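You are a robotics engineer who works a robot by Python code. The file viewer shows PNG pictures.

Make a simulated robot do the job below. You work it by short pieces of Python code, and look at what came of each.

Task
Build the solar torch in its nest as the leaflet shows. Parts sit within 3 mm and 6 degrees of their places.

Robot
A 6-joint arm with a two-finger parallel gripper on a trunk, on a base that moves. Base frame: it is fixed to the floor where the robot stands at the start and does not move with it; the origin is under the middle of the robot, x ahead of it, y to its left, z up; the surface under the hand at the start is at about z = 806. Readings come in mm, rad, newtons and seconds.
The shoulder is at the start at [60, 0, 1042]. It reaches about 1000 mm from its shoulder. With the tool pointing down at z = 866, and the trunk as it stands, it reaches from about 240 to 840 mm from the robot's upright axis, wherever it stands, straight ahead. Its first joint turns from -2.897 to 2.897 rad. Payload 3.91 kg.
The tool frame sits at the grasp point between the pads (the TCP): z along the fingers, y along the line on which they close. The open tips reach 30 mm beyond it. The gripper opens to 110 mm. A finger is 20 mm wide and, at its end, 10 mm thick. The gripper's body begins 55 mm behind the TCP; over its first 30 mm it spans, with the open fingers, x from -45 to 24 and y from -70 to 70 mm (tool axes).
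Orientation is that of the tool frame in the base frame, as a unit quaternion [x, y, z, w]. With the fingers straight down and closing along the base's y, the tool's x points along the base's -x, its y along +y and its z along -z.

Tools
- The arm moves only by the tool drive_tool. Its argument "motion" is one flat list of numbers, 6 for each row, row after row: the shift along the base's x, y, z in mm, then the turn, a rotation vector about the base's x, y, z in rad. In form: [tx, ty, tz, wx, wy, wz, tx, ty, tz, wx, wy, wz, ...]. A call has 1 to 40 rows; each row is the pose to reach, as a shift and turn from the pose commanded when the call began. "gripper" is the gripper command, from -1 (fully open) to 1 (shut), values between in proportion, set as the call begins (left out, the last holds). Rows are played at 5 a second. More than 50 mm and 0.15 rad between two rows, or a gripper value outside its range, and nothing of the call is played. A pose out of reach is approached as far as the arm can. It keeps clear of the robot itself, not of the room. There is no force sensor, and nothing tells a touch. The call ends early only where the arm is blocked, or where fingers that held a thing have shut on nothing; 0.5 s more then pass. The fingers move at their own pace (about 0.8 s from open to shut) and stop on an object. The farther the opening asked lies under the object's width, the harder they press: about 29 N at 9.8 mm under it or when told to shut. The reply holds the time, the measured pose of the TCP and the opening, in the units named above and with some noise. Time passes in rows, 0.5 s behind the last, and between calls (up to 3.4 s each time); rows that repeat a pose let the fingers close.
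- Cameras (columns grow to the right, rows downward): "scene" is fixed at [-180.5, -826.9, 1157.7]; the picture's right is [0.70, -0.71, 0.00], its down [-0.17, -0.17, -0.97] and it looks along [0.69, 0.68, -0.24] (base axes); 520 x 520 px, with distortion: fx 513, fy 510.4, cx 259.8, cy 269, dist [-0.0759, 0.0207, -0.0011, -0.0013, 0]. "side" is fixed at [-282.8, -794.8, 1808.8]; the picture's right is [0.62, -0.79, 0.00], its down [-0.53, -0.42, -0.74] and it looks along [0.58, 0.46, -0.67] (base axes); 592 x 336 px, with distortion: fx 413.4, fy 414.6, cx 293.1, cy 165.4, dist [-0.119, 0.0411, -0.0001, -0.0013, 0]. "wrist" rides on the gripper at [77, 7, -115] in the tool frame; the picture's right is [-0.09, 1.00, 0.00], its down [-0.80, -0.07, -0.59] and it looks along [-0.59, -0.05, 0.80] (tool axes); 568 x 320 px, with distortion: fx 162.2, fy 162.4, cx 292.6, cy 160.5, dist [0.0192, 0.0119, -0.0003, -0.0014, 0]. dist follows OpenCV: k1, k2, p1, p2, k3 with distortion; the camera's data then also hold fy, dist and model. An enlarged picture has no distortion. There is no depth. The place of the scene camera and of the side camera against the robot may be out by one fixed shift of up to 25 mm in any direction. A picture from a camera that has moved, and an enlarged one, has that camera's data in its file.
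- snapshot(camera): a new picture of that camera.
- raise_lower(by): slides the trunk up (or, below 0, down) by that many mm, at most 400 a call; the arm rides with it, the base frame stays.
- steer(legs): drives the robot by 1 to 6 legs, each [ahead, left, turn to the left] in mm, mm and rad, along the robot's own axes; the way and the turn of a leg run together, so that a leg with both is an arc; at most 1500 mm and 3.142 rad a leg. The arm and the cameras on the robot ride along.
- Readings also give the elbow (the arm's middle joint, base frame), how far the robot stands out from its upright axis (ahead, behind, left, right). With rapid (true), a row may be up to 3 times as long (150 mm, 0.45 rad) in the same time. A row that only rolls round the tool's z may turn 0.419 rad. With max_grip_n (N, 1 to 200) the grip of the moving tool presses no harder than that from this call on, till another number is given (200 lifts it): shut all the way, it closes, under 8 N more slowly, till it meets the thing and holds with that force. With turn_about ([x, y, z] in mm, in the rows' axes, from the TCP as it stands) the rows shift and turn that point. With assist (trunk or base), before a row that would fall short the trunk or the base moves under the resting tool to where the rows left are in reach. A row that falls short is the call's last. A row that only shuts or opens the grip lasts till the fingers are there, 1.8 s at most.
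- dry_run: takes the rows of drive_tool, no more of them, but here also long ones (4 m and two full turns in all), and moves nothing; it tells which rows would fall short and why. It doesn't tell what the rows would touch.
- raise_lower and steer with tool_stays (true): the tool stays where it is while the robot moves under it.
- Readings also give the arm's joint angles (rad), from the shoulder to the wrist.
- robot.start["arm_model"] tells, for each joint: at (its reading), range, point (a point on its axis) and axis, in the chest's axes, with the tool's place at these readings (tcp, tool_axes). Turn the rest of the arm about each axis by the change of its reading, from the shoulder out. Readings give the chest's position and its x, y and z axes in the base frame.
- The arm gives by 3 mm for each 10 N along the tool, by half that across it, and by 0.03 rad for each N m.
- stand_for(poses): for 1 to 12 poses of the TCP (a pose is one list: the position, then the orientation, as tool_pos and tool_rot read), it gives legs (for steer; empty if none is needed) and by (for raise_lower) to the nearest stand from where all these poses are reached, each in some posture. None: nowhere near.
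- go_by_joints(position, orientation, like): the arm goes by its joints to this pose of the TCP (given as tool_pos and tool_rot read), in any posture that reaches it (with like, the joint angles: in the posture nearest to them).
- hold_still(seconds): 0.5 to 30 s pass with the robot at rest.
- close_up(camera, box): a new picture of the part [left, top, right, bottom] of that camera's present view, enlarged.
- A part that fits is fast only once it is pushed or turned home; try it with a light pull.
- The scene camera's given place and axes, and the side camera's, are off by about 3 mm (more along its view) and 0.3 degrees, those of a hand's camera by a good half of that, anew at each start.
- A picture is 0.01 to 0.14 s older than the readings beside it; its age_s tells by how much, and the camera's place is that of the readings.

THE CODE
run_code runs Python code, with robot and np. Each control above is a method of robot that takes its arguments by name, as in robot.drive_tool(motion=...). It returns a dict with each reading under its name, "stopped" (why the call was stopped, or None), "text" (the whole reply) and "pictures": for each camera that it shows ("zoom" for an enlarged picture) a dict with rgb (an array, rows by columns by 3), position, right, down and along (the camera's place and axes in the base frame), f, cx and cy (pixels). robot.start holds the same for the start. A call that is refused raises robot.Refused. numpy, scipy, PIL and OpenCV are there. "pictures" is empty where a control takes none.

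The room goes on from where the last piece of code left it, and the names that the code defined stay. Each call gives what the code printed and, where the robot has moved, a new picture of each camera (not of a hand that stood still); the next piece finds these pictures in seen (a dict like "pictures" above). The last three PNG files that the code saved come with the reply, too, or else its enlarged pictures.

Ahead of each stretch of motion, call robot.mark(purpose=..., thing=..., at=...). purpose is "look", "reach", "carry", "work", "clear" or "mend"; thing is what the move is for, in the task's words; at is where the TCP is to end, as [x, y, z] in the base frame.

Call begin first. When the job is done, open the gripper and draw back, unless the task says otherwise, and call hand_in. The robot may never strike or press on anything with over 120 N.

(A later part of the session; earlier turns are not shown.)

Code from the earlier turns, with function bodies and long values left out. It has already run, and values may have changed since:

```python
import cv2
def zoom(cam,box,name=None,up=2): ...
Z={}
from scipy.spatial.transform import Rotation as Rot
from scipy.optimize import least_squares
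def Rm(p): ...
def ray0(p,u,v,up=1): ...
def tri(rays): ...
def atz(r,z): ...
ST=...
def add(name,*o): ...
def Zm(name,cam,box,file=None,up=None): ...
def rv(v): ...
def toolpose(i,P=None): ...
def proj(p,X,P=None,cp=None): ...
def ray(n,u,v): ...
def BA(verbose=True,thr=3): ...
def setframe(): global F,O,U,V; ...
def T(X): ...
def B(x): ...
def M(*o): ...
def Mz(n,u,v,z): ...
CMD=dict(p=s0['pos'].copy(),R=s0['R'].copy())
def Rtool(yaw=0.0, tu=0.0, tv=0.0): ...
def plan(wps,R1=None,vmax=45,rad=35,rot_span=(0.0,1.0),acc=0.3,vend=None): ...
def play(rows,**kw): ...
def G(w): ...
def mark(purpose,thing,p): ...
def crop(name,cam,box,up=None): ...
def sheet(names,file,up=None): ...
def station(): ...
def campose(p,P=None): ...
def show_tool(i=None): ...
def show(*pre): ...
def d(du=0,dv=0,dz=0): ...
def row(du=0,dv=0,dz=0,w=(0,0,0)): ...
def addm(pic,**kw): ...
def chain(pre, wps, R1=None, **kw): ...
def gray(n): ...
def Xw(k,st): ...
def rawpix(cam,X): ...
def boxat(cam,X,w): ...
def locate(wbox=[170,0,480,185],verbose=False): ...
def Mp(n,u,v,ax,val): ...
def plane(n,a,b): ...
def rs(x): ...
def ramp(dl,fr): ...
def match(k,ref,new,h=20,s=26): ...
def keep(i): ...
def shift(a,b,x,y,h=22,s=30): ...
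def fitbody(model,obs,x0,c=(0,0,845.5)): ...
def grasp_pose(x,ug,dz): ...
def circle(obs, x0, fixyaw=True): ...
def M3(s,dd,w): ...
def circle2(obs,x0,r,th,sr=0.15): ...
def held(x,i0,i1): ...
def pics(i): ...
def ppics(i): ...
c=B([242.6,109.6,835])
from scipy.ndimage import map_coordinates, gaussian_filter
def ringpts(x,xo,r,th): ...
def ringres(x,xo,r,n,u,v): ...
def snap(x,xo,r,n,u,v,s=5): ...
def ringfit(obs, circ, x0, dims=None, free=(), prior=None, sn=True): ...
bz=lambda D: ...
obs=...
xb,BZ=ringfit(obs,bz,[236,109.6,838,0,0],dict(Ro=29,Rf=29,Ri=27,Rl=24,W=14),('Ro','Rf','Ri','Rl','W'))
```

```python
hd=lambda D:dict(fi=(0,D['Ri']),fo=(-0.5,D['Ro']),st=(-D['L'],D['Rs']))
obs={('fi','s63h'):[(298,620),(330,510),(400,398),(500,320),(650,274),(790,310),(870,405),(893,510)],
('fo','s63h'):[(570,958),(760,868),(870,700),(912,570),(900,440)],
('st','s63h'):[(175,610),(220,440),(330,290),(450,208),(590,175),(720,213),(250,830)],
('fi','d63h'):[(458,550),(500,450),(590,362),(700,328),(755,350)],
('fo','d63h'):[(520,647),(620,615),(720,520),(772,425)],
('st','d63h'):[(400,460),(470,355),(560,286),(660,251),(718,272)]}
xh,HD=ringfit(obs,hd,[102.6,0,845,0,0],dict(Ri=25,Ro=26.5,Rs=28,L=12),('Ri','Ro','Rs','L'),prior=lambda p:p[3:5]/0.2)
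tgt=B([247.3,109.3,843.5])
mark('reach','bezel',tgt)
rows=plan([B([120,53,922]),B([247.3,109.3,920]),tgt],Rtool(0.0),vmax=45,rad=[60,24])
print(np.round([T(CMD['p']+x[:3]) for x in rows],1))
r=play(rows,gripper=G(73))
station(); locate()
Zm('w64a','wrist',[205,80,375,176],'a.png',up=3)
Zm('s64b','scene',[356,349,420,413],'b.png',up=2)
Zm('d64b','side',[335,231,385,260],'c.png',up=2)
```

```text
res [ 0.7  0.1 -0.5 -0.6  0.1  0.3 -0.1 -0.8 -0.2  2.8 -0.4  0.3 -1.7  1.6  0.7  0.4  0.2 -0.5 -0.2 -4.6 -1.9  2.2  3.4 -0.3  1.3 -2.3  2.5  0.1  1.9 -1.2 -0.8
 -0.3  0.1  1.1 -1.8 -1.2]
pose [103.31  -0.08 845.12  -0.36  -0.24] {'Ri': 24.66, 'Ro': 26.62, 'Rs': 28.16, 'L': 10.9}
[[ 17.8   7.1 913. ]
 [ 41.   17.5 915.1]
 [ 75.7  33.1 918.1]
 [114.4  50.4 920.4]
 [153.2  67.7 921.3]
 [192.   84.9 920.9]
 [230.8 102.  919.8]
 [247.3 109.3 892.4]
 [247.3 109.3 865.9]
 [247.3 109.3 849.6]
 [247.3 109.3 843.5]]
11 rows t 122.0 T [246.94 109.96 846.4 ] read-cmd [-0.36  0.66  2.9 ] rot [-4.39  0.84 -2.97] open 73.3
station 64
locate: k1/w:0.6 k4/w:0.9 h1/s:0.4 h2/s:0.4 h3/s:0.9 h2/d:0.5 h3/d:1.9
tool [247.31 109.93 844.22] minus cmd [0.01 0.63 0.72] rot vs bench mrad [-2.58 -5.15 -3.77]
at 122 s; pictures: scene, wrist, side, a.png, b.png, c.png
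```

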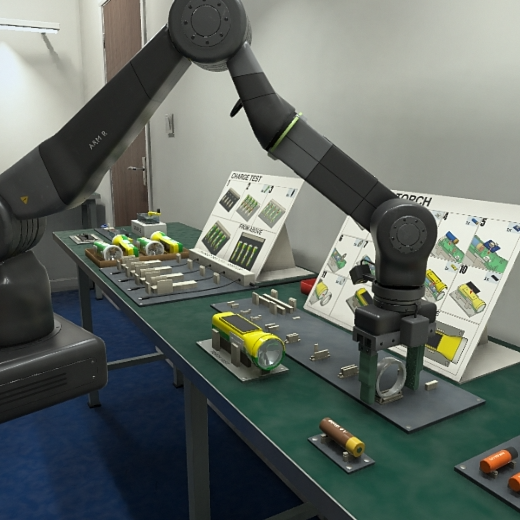

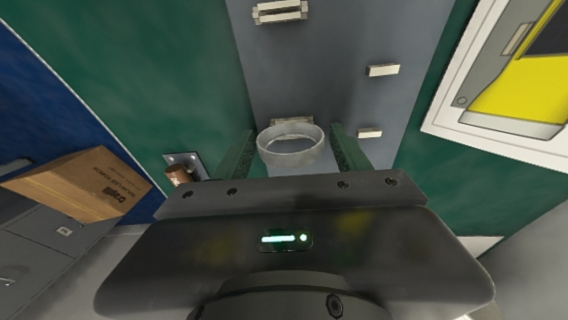

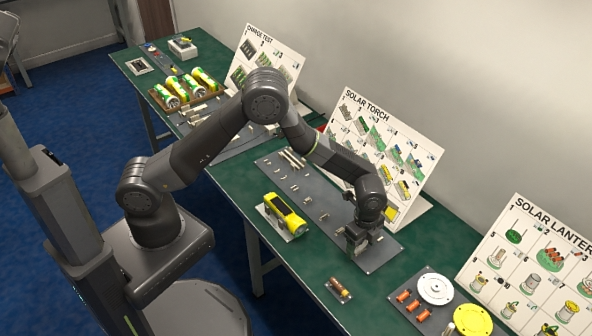

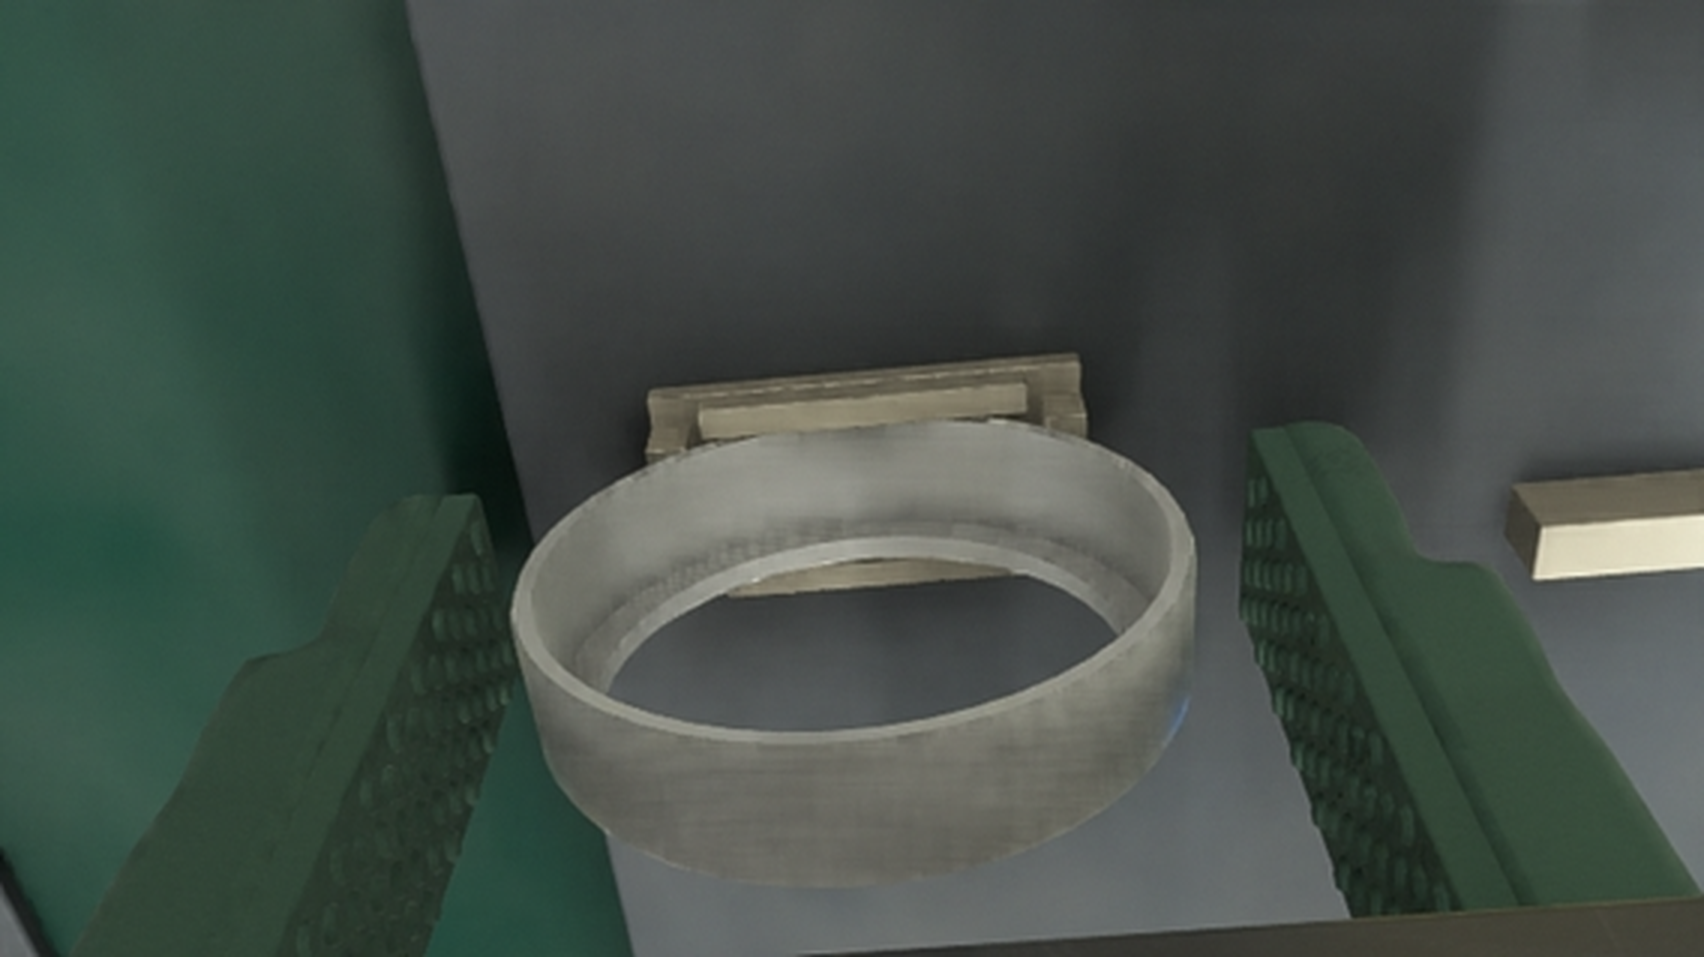

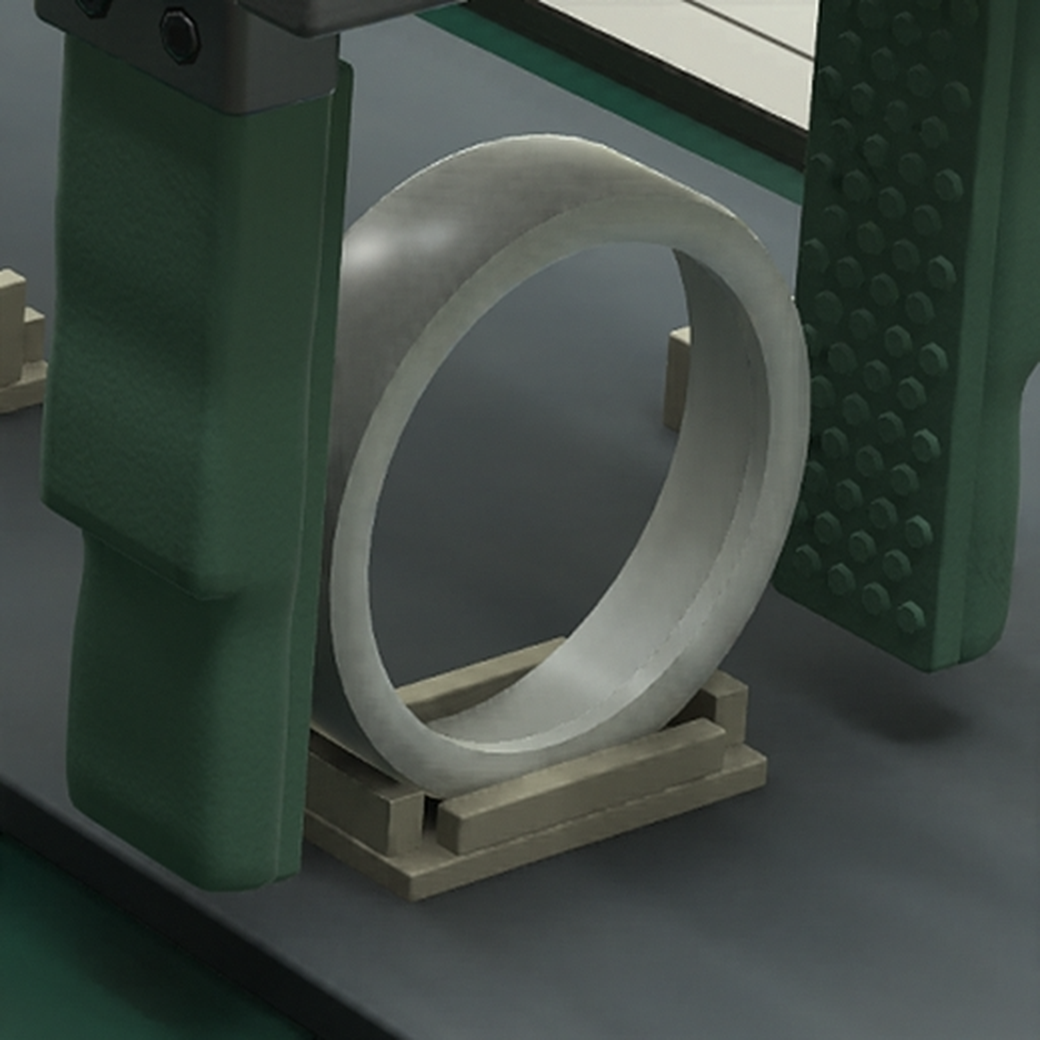

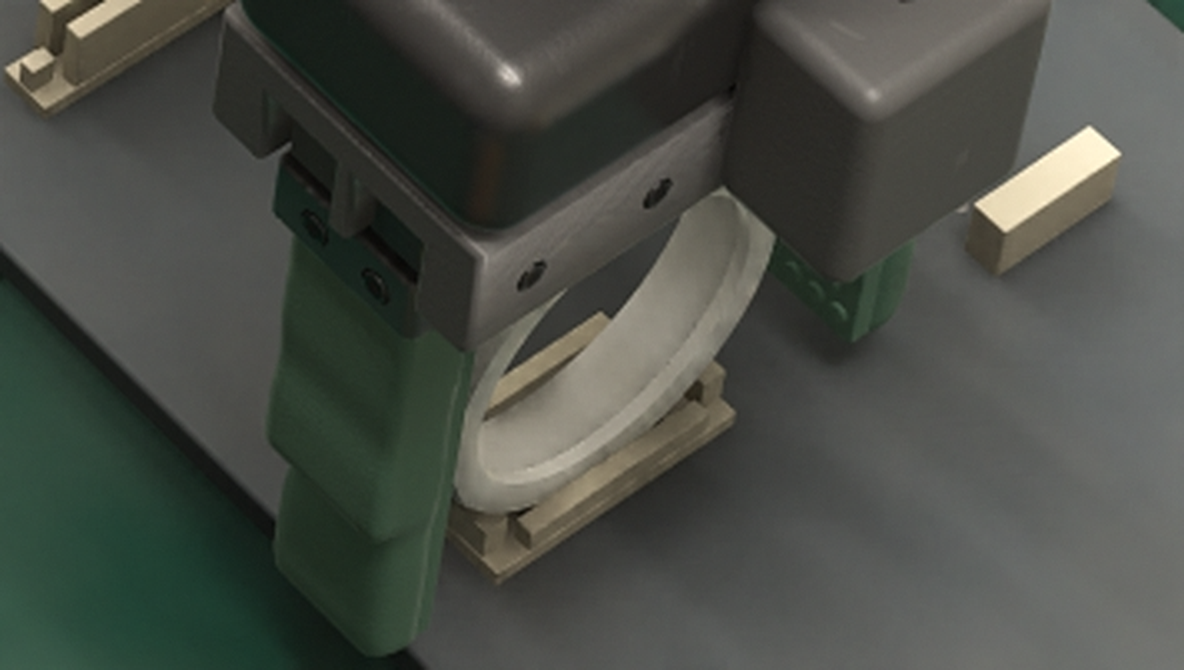

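```python
obs={('ro','w64a'):[(512,615),(560,686),(660,729),(790,744),(950,726),(1100,671),(1196,560),(1150,477),(570,512)],
('ri','w64a'):[(529,610),(575,677),(680,720),(790,732),(950,713),(1090,660),(1174,550)],
('fo','w64a'):[(660,858),(820,887),(1000,860),(1120,795)]}
x64,_=ringfit(obs,bz,xb,BZ,('Ri',),prior=lambda p:np.r_[p[3:5]/0.1])
du=T(toolpose(64)[0])[0]-x64[0]; print('TCP ahead of rear face',du)
if 11<du<13.2 and abs(x64[1]-109.5)<1:
    r=play([row()],gripper=G(45))
    station(); locate()
    Zm('w65a','wrist',[205,80,375,176],'a.png',up=3)
    Zm('s65b','scene',[356,349,420,413],'b.png',up=2)
```

```text
res [ 3.2 -0.3 -0.7 -0.3 -0.1 -0.2  5.9 -0.7 -0.7 -0.   0.5  0.2 -0.1 -0.   0.3 -0.9 -2.4  1.5 -2.2  1.7 -0.3 -0.8]
pose [235.79 109.48 835.97  -0.03  -0.08] {'Ro': 28.64, 'Rf': 28.38, 'Ri': 27.11, 'Rl': 23.81, 'W': 13.45}
TCP ahead of rear face 11.516231403510517
1 rows t 122.8 T [247.11 110.1  846.4 ] read-cmd [-0.19  0.8   2.9 ] rot [-5.98  2.06 -2.97] open 56.9
station 65
locate: k1/w:0.5 k4/w:0.8 h1/s:0.4 h2/s:0.1 h3/s:0.2 h2/d:0.3 h3/d:0.4
tool [247.34 109.75 845.22] minus cmd [0.04 0.45 1.72] rot vs bench mrad [-4.91  1.83 -2.49]
at 123 s; pictures: scene, wrist, side, a.png, b.png
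```

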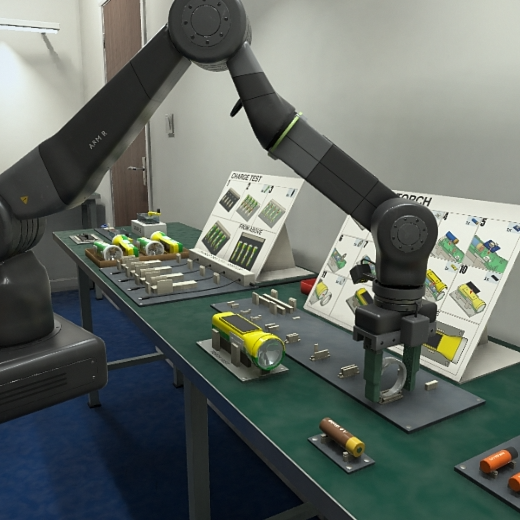

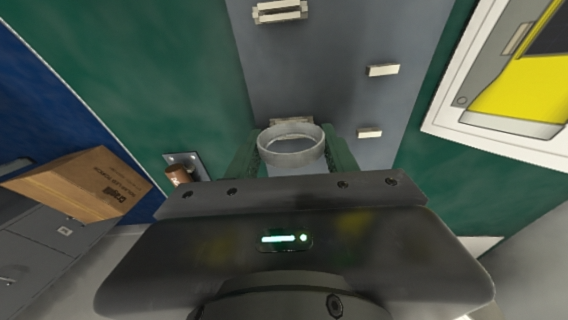

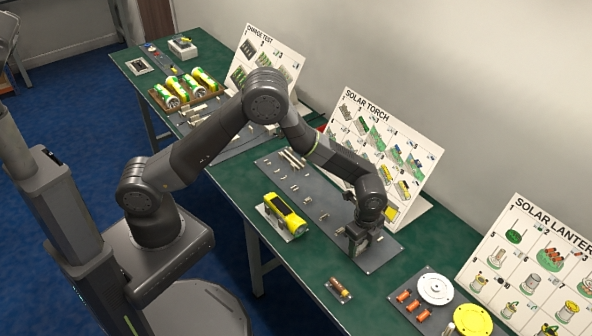

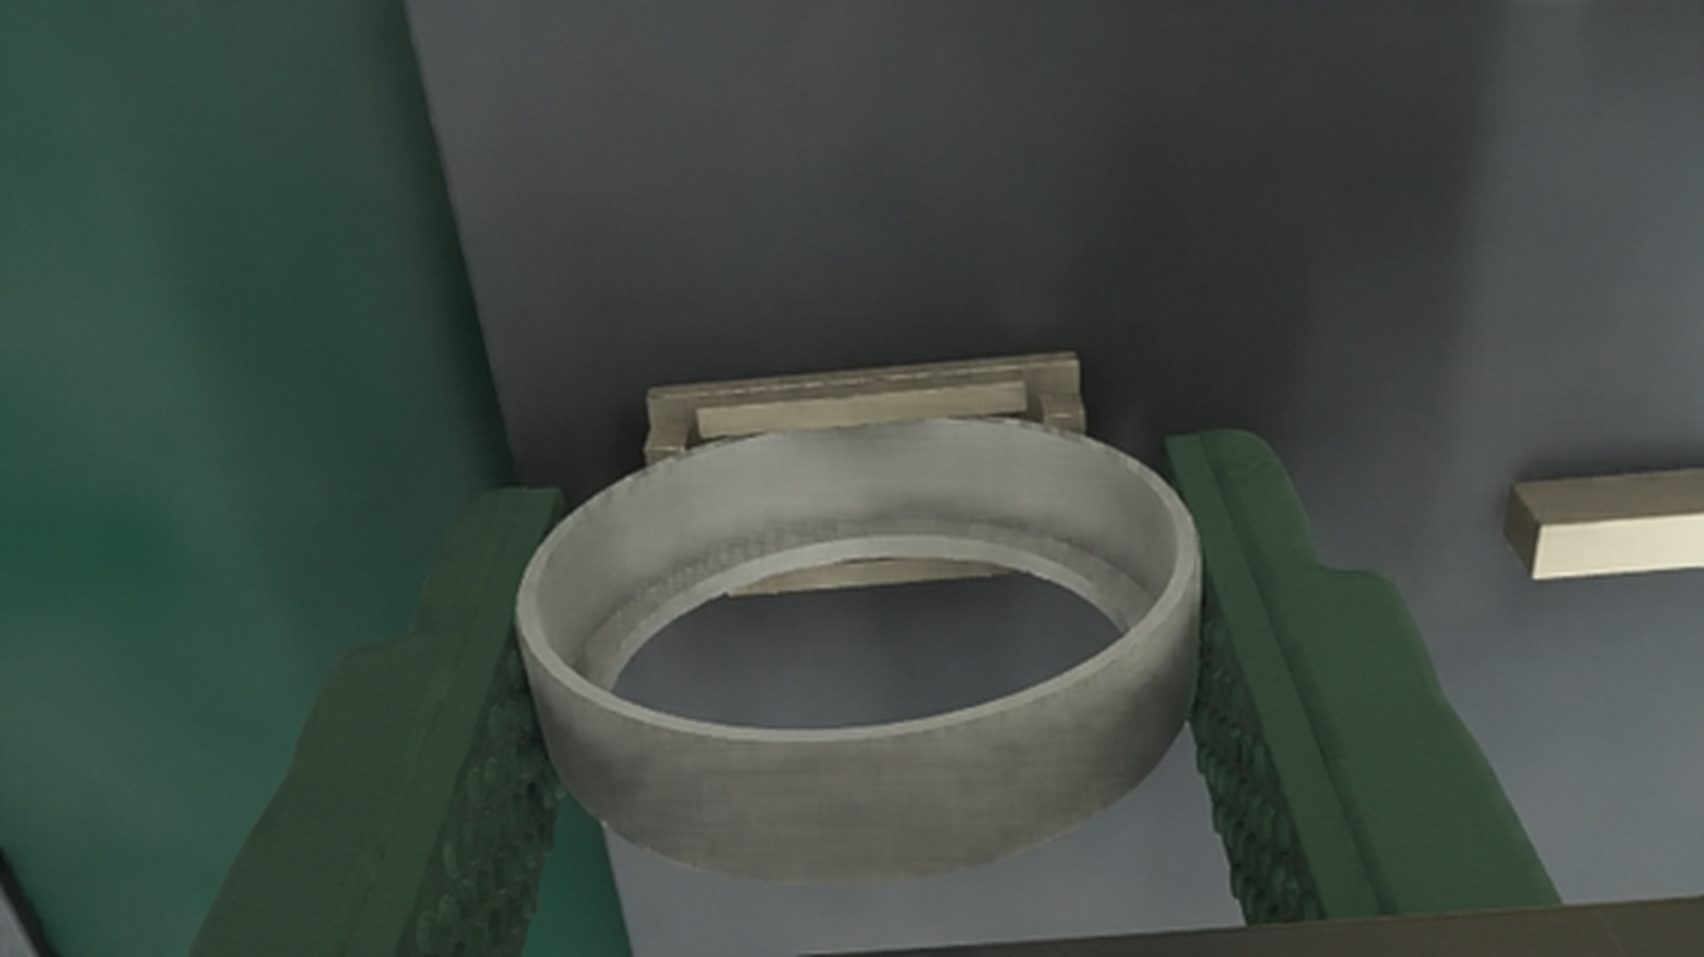

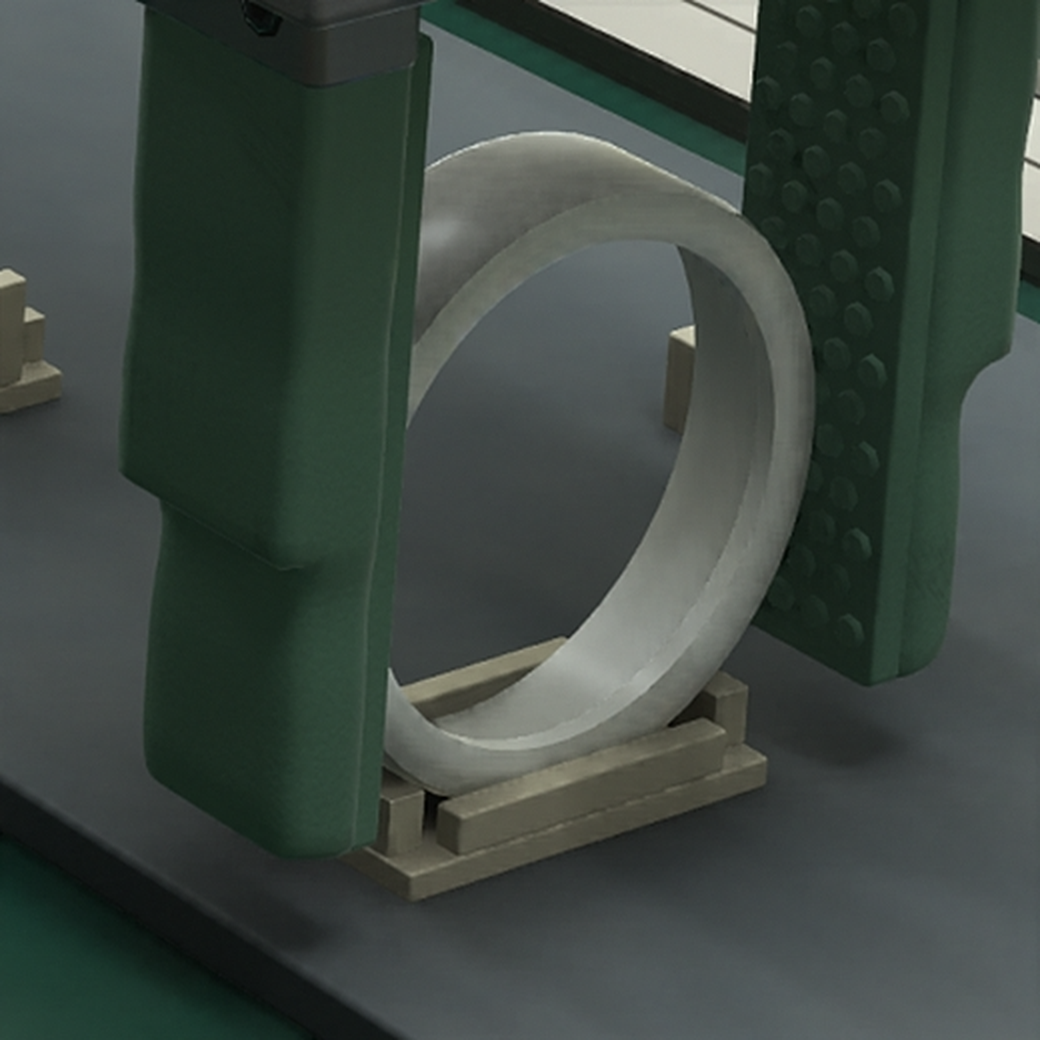

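```python
tgt=B([119.6,-0.1,852.5])
mark('carry','bezel',tgt)
rows=plan([B([247.3,109.3,870]),B([150,-0.1,853]),tgt],Rtool(-0.2),vmax=42,rad=[14,22])
print(np.round([T(CMD['p']+x[:3]) for x in rows],1))
r=play(rows)
station(); locate()
def bpics(i):
    Zm(f'w{i}b','wrist',[205,80,375,176],'a.png',up=3)
    Zm(f's{i}b','scene',[240,322,310,392],'b.png',up=2)
    Zm(f'd{i}b','side',[277,212,331,243],'c.png',up=2)
bpics(66)
```

```text
[[247.3 109.3 855.7]
 [236.7  97.4 868.1]
 [212.5  70.2 863.9]
 [185.7  40.1 859.2]
 [162.5  14.  855.2]
 [140.9   1.5 853.1]
 [125.5  -0.1 852.6]
 [119.6  -0.1 852.5]]
8 rows t 124.8 T [119.51  -0.46 854.1 ] read-cmd [-0.09 -0.36  1.6 ] rot [-4.39  0.85 -1.07] open 56.9
station 66
locate: p2b/w:0.7 p4b/w:0.9 h1/s:0.4 h2/s:0.4 h3/s:0.3 h1/d:0.6 h2/d:0.6 h3/d:0.1
tool [120.46  -0.06 854.42] minus cmd [0.86 0.04 1.92] rot vs bench mrad [-2.6   3.05 -3.28]
at 125 s; pictures: scene, wrist, side, a.png, b.png, c.png
```

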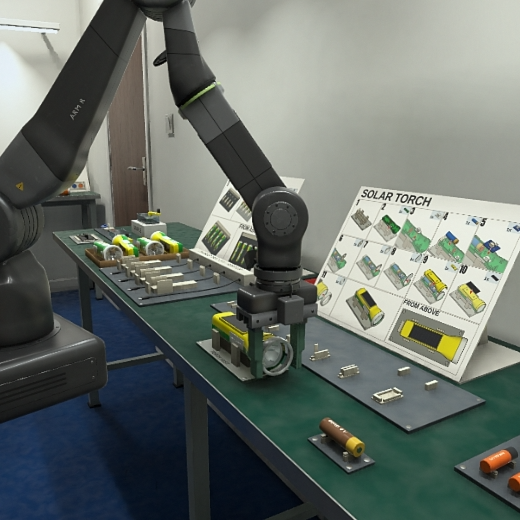

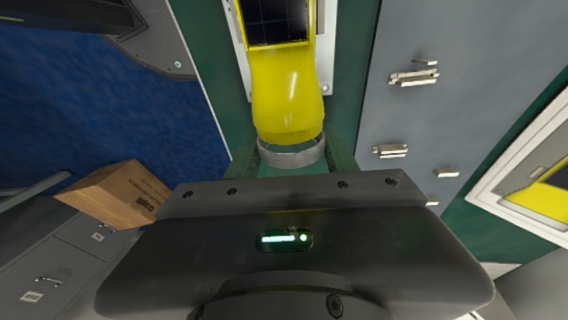

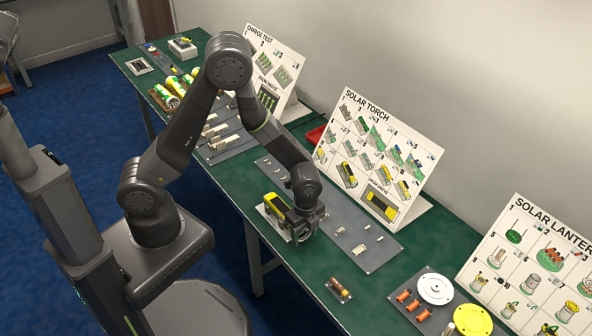

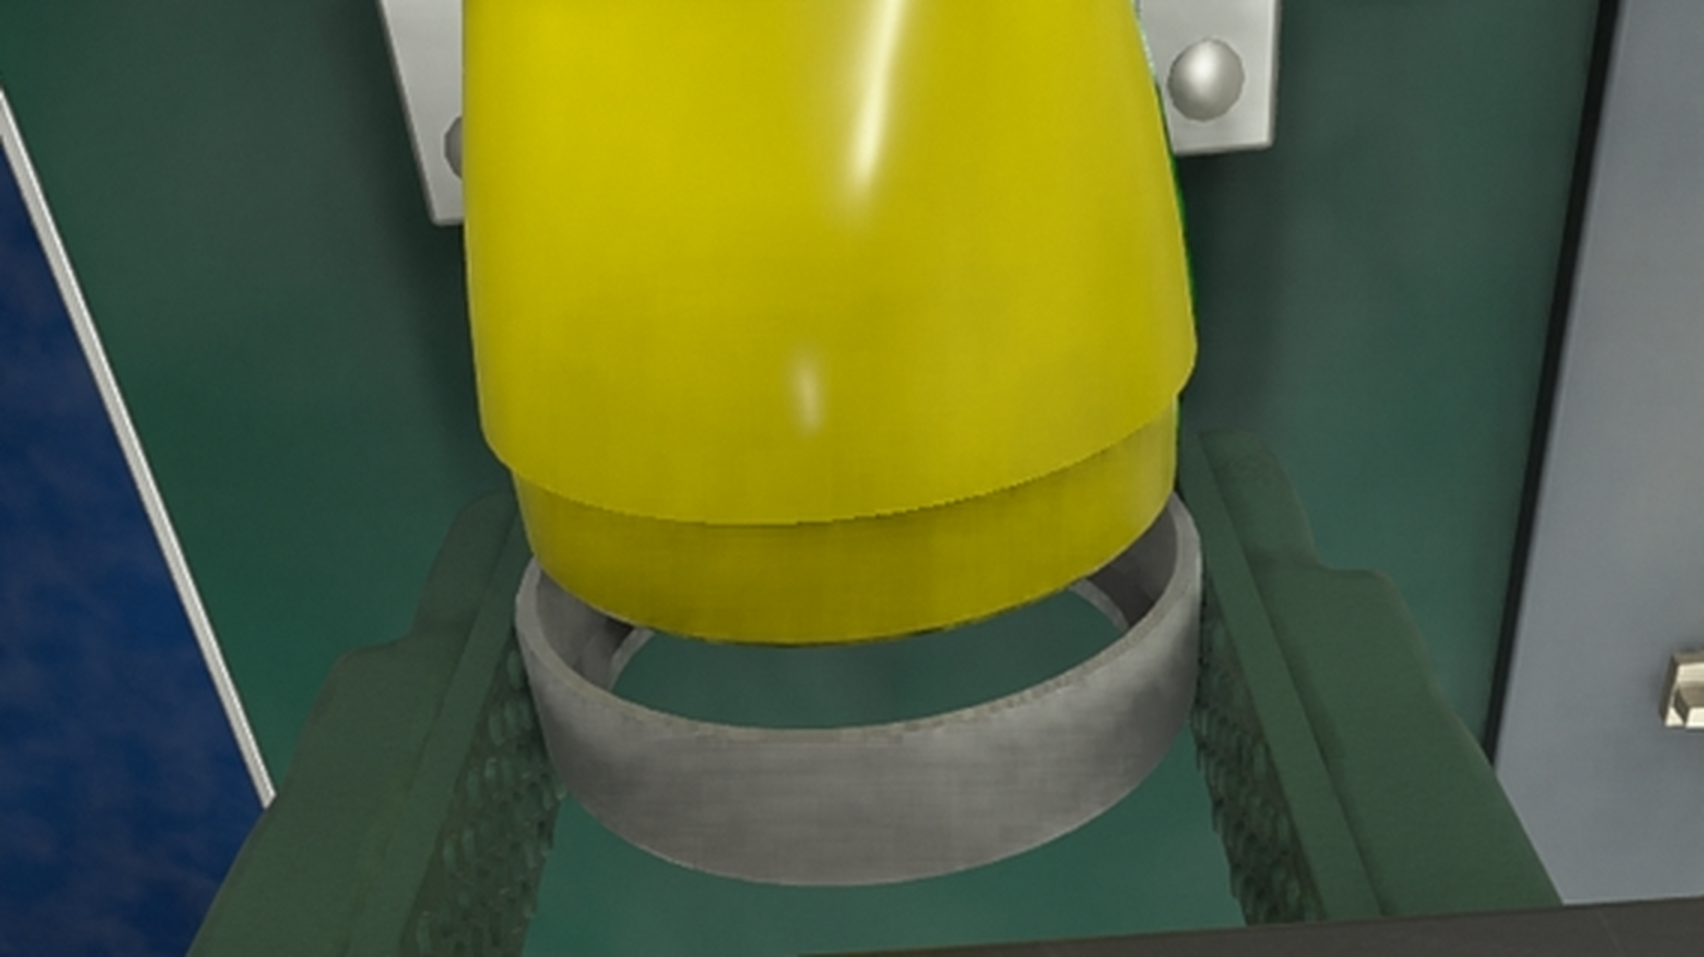

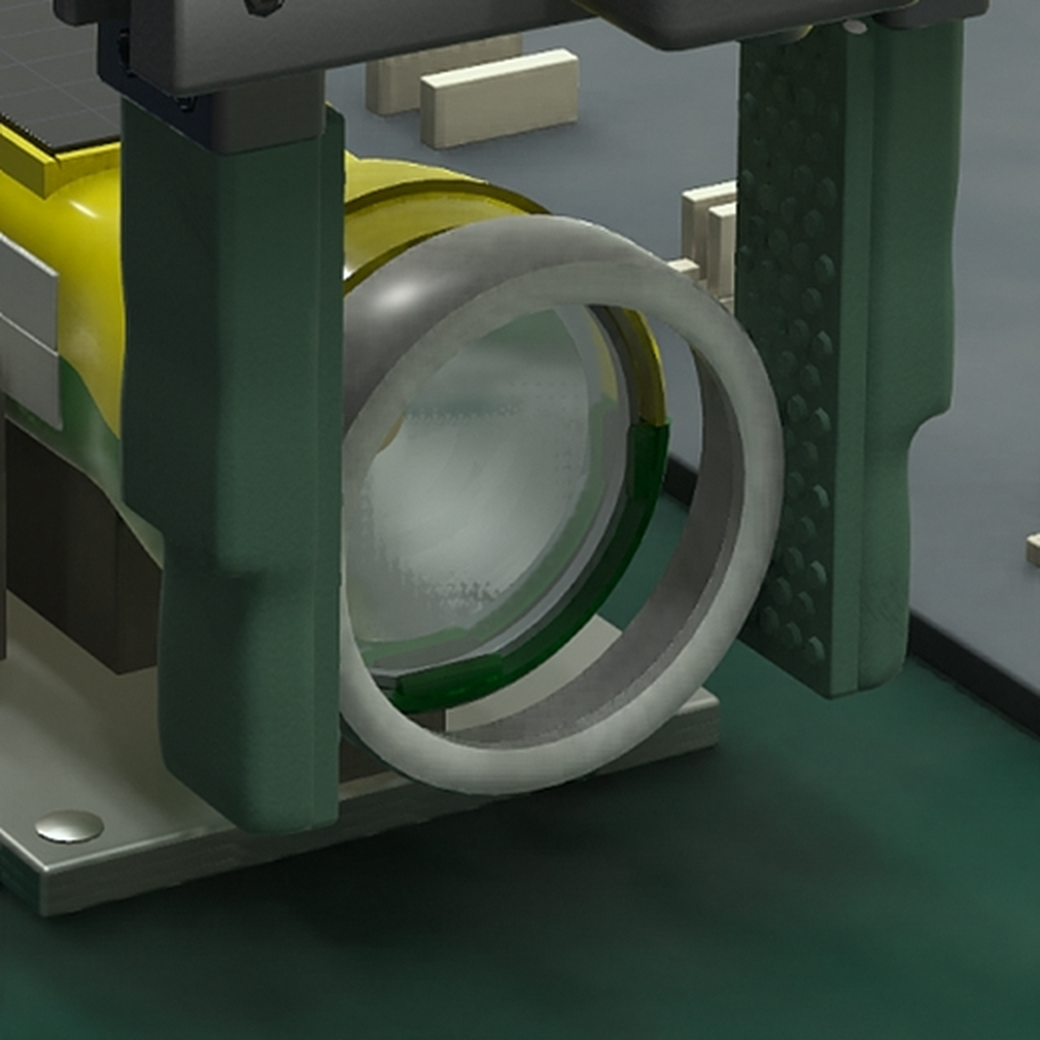

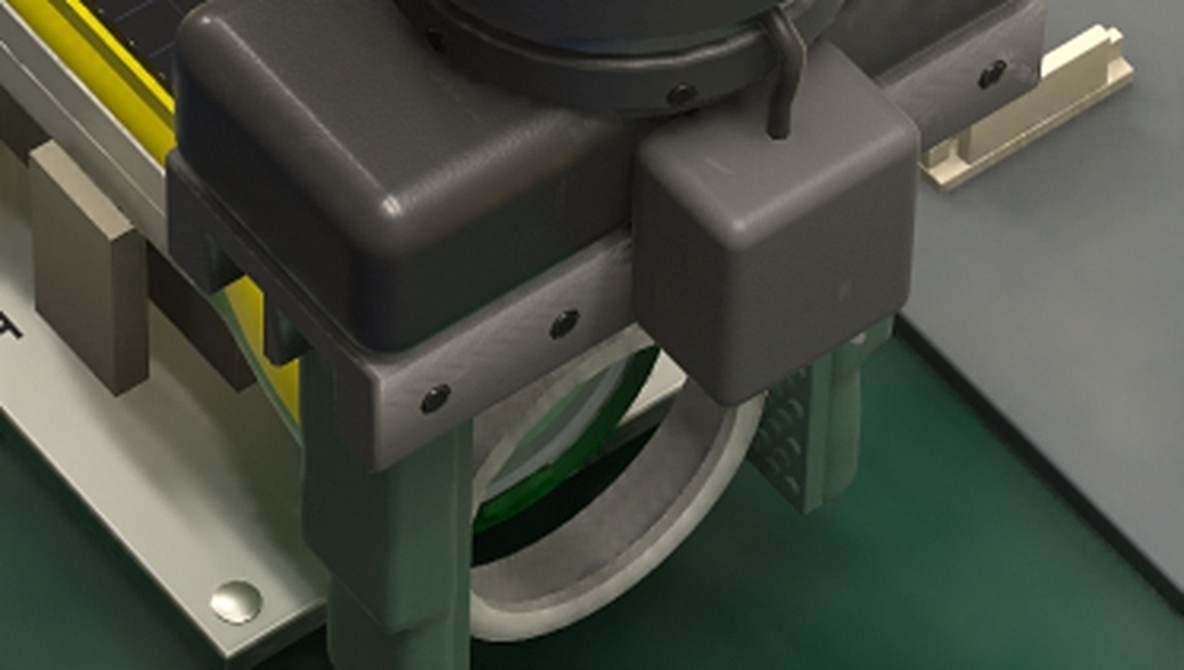

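```python
obsB=lambda i:{('ro',f'w{i}b'):[(517,615),(565,684),(665,727),(795,742),(955,724),(1201,560)],
('ri',f'w{i}b'):[(535,610),(580,675),(685,718),(795,730),(955,711),(1095,658),(1179,550)],
('fo',f'w{i}b'):[(665,858),(825,885),(1005,858),(1125,793)]}
obs=obsB(66)
obs.update({('ro','s66b'):[(540,215),(430,238),(360,282)],
('fo','s66b'):[(783,470),(755,350),(740,635),(640,748),(510,794),(400,770)],
('fi','s66b'):[(590,305),(480,335),(400,420),(365,490),(745,470),(700,355),(510,748),(400,715)],
('ri','s66b'):[(703,430),(675,550),(600,655),(500,718)],
('fo','d66b'):[(510,642),(600,612),(690,535),(755,430)],
('ri','d66b'):[(490,566),(570,522),(650,435)]})
x66,BZ2=ringfit(obs,bz,[108.6,0,846.2,0,0],BZ,('Ro','Rf','Ri','Rl','W'))
obs={('fi','s63h'):[(298,620),(330,510),(400,398),(500,320),(650,274),(790,310),(870,405),(893,510)],
('fo','s63h'):[(570,958),(760,868),(870,700),(912,570),(900,440)],
('st','s63h'):[(175,610),(220,440),(330,290),(450,208),(590,175),(720,213),(250,830)],
('fi','d63h'):[(458,550),(500,450),(590,362),(700,328),(755,350)],
('fo','d63h'):[(520,647),(620,615),(720,520),(772,425)],
('st','d63h'):[(400,460),(470,355),(560,286),(660,251),(718,272)],
('st','w66b'):[(490,445),(600,505),(770,524),(950,502),(1100,450),(1190,375)],
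('fo','w66b'):[(560,590),(680,636),(800,646),(960,625),(1060,591),(1150,528)]}
xh2,HD2=ringfit(obs,hd,xh,HD,('Ri','Ro','Rs','L'),prior=lambda p:p[3:5]/0.2)
print('offset',x66-xh2,'tool',T(toolpose(66)[0])-x66[:3])
```

```text
res [ 0.6 -1.7 -1.7  1.  -0.1  6.4 -1.2  0.1  0.5 -0.3 -0.   0.6  1.   0.3  0.2  0.5  0.8  0.4 -0.7 -0.8 -2.2 -0.4 -0.9  0.   0.  -0.4  0.6  1.3 -5.5  1.1 -2.
 -1.2  0.1  0.6 -2.  -0.8  0.1  0.6  0.5  0.6  0.3 -0.1  0.4  0.1 -0.4]
pose [108.76  -0.23 846.43  -0.24  -0.  ] {'Ro': 28.67, 'Rf': 28.5, 'Ri': 27.07, 'Rl': 23.7, 'W': 13.4}
res [ 0.7  0.1 -0.6 -0.7 -0.1  0.2  0.  -0.7 -0.7  2.6  0.   0.5 -1.4  1.5  0.9  0.6  0.1 -0.9 -1.  -6.  -1.8  2.3  3.3 -0.2  1.3 -2.7  2.2  0.1  2.  -0.6 -0.2
  0.2  0.2  0.7 -0.1  0.6  1.2 -0.1 -0.6  0.1 -0.4  0.8 -1.  -1.9  1.5  0.2 -1.3 -1.4]
pose [103.32  -0.09 845.11  -0.26  -0.28] {'Ri': 24.68, 'Ro': 26.64, 'Rs': 28.25, 'L': 10.76}
offset [ 5.44 -0.14  1.32  0.02  0.28] tool [11.69  0.17  7.98]
at 125 s; pictures: none, as the robot has not moved
```

```python
mark('carry','bezel',B([104.3,0,853.1]))
w=np.array([0,-0.002,0])
r=play([row(-2,0.1,-0.8,w),row(-4.0,0.15,-1.0,w)])
station(); locate()
print('bezel - head',held(x66,66,67)-xh2[:3])
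bpics(67)
print([shift('s66b','s67b',*p,h=16,s=12) for p in [(57,280)]])
```

```text
2 rows t 125.7 T [116.23  -0.21 853.1 ] read-cmd [ 0.63 -0.26  1.6 ] rot [-3.17  4.44  0.52] open 56.9
station 67
locate: p2b/w:1.1 p4b/w:1.2 h1/s:0.3 h2/s:0.2 h3/s:0.6 h1/d:0.5 h2/d:0.4 h3/d:0.7
tool [116.52   0.07 852.45] minus cmd [0.92 0.02 0.95] rot vs bench mrad [-5.11  5.79 -0.33]
bezel - head [ 1.49 -0.07 -0.61]
[(0, 0, 1.0)]
at 126 s; pictures: scene, wrist, side, a.png, b.png, c.png
```

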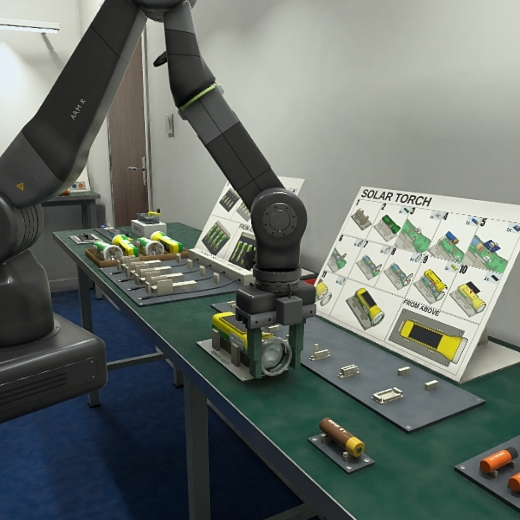

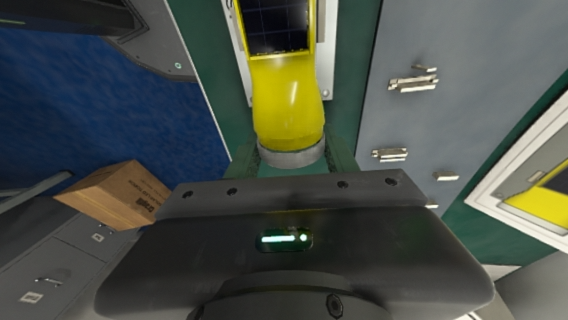

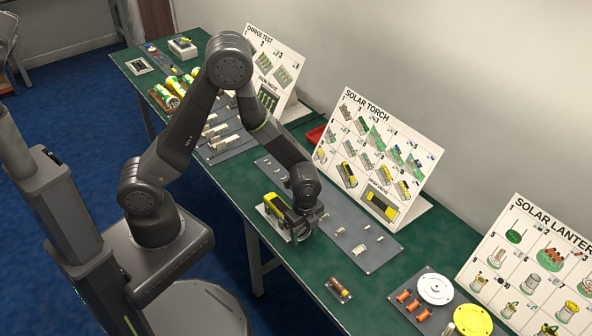

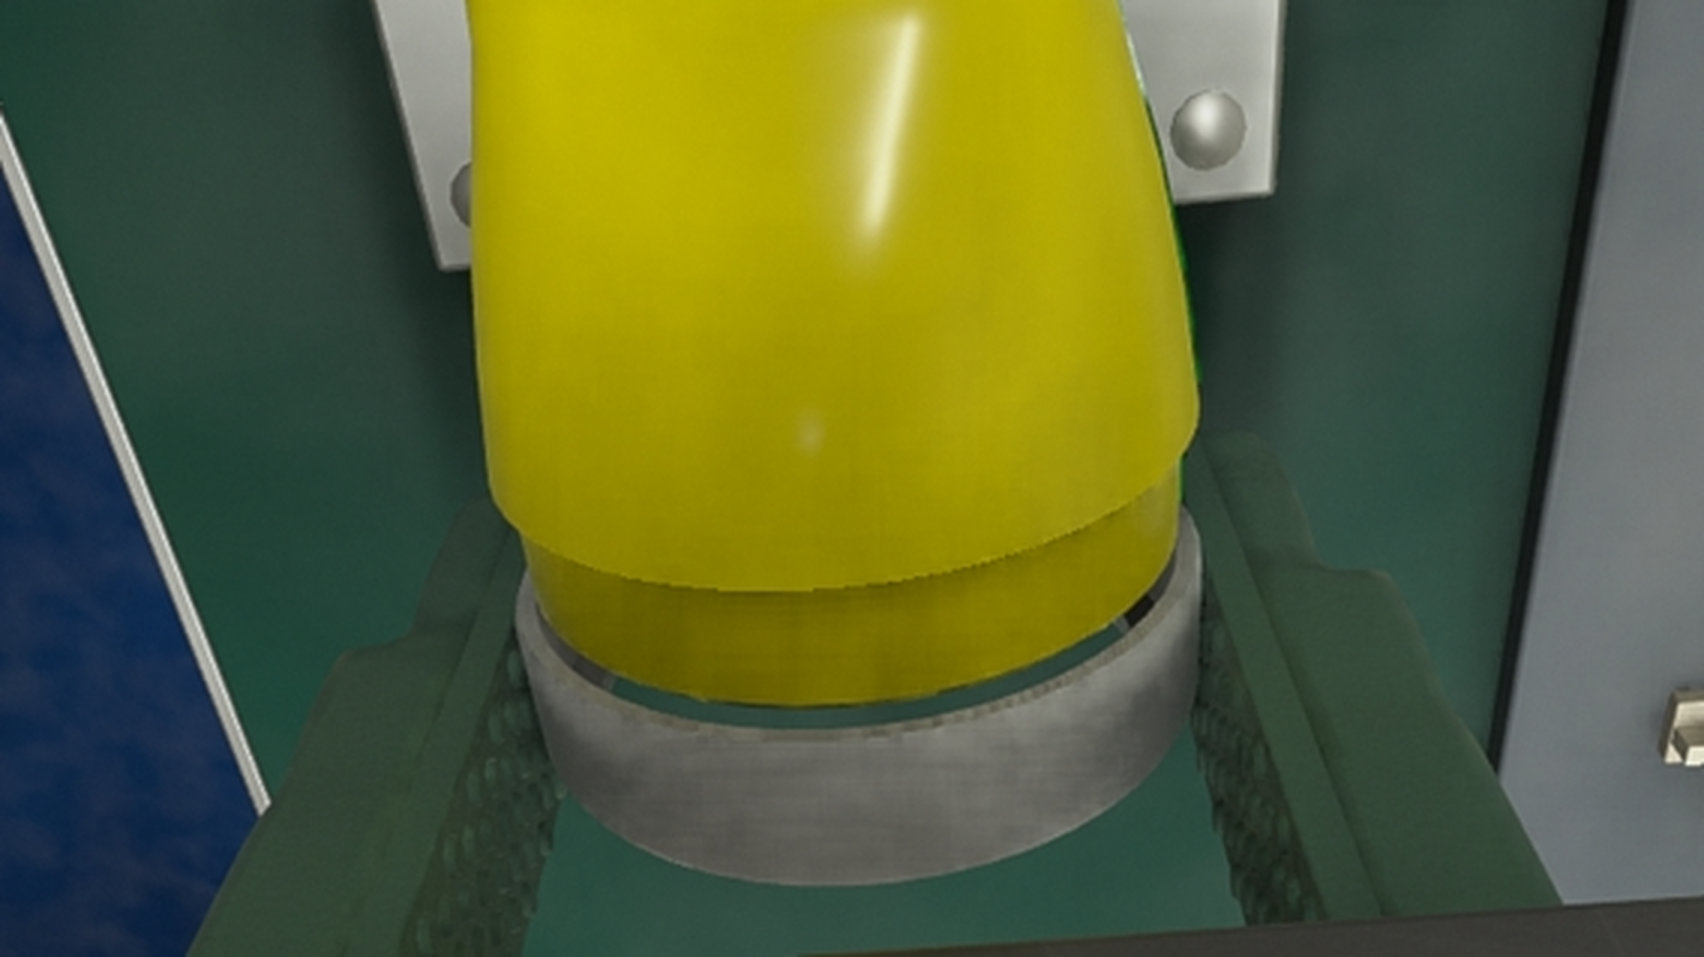

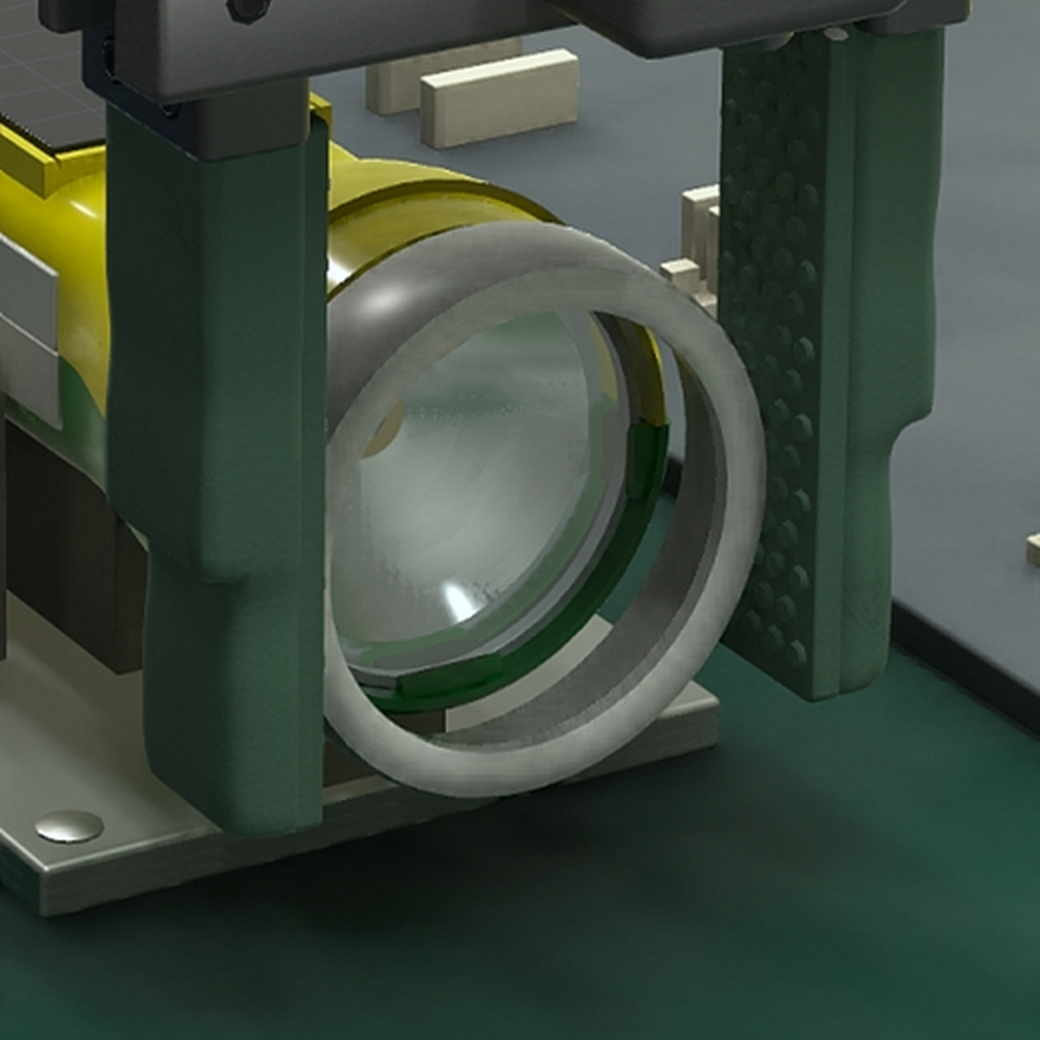

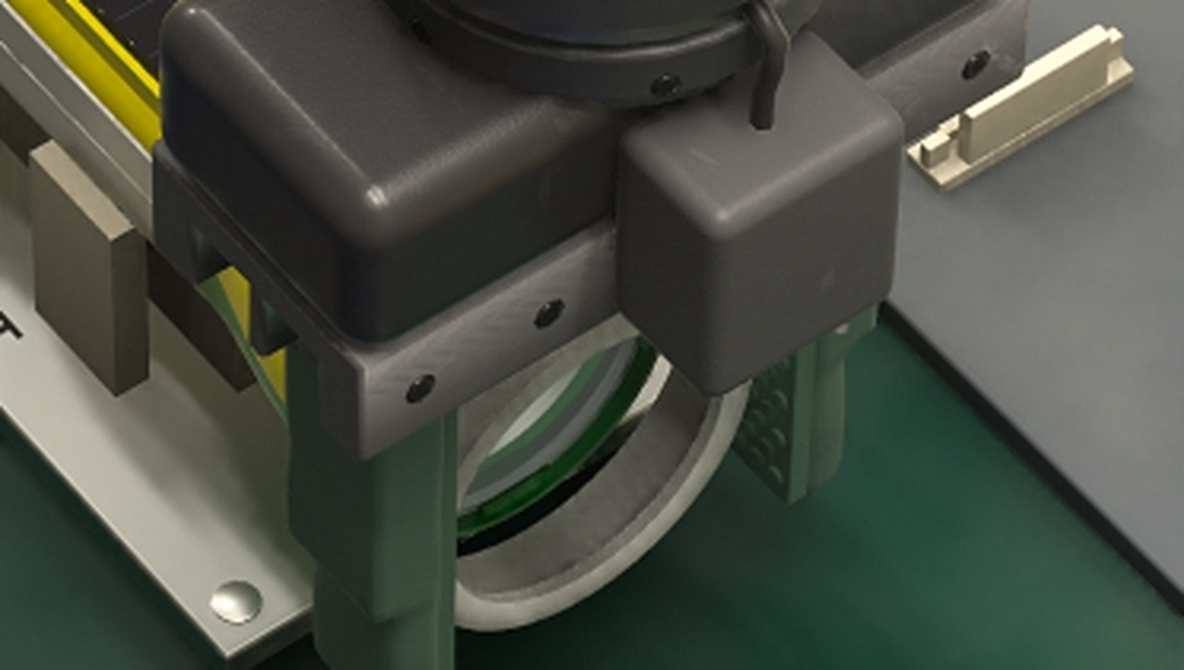

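```python
w=np.array([0,-0.004,-0.002])
mark('work','bezel',B([104.3,0,853.1]))
r=play([row(-0.7,0,0.65,w),row(-2,0,0.65,w),row(-3.5,0,0.65,w),row(-5,0,0.65,w)])
station(); locate()
print('bezel - head',held(x66,66,68)-xh2[:3])
bpics(68)
print([shift('s66b','s68b',*p,h=16,s=20) for p in [(57,280),(48,165)]])
```

```text
4 rows t 126.7 T [110.65  -0.27 853.5 ] read-cmd [ 0.05 -0.32  1.35] rot [1.58 4.78 2.52] open 56.9
station 68
locate: p4a/w:23.3 p4b/w:1.7 h1/s:0.4 h2/s:0.3 h3/s:0.2 h1/d:0.6 h2/d:0.5 h3/d:0.3
tool [110.61   0.46 852.64] minus cmd [0.01 0.41 0.49] rot vs bench mrad [ 3.95  1.55 -2.81]
bezel - head [-4.39  0.42 -0.47]
[(-1, -1, 0.99), (-1, -1, 0.97)]
at 127 s; pictures: scene, wrist, side, a.png, b.png, c.png
```

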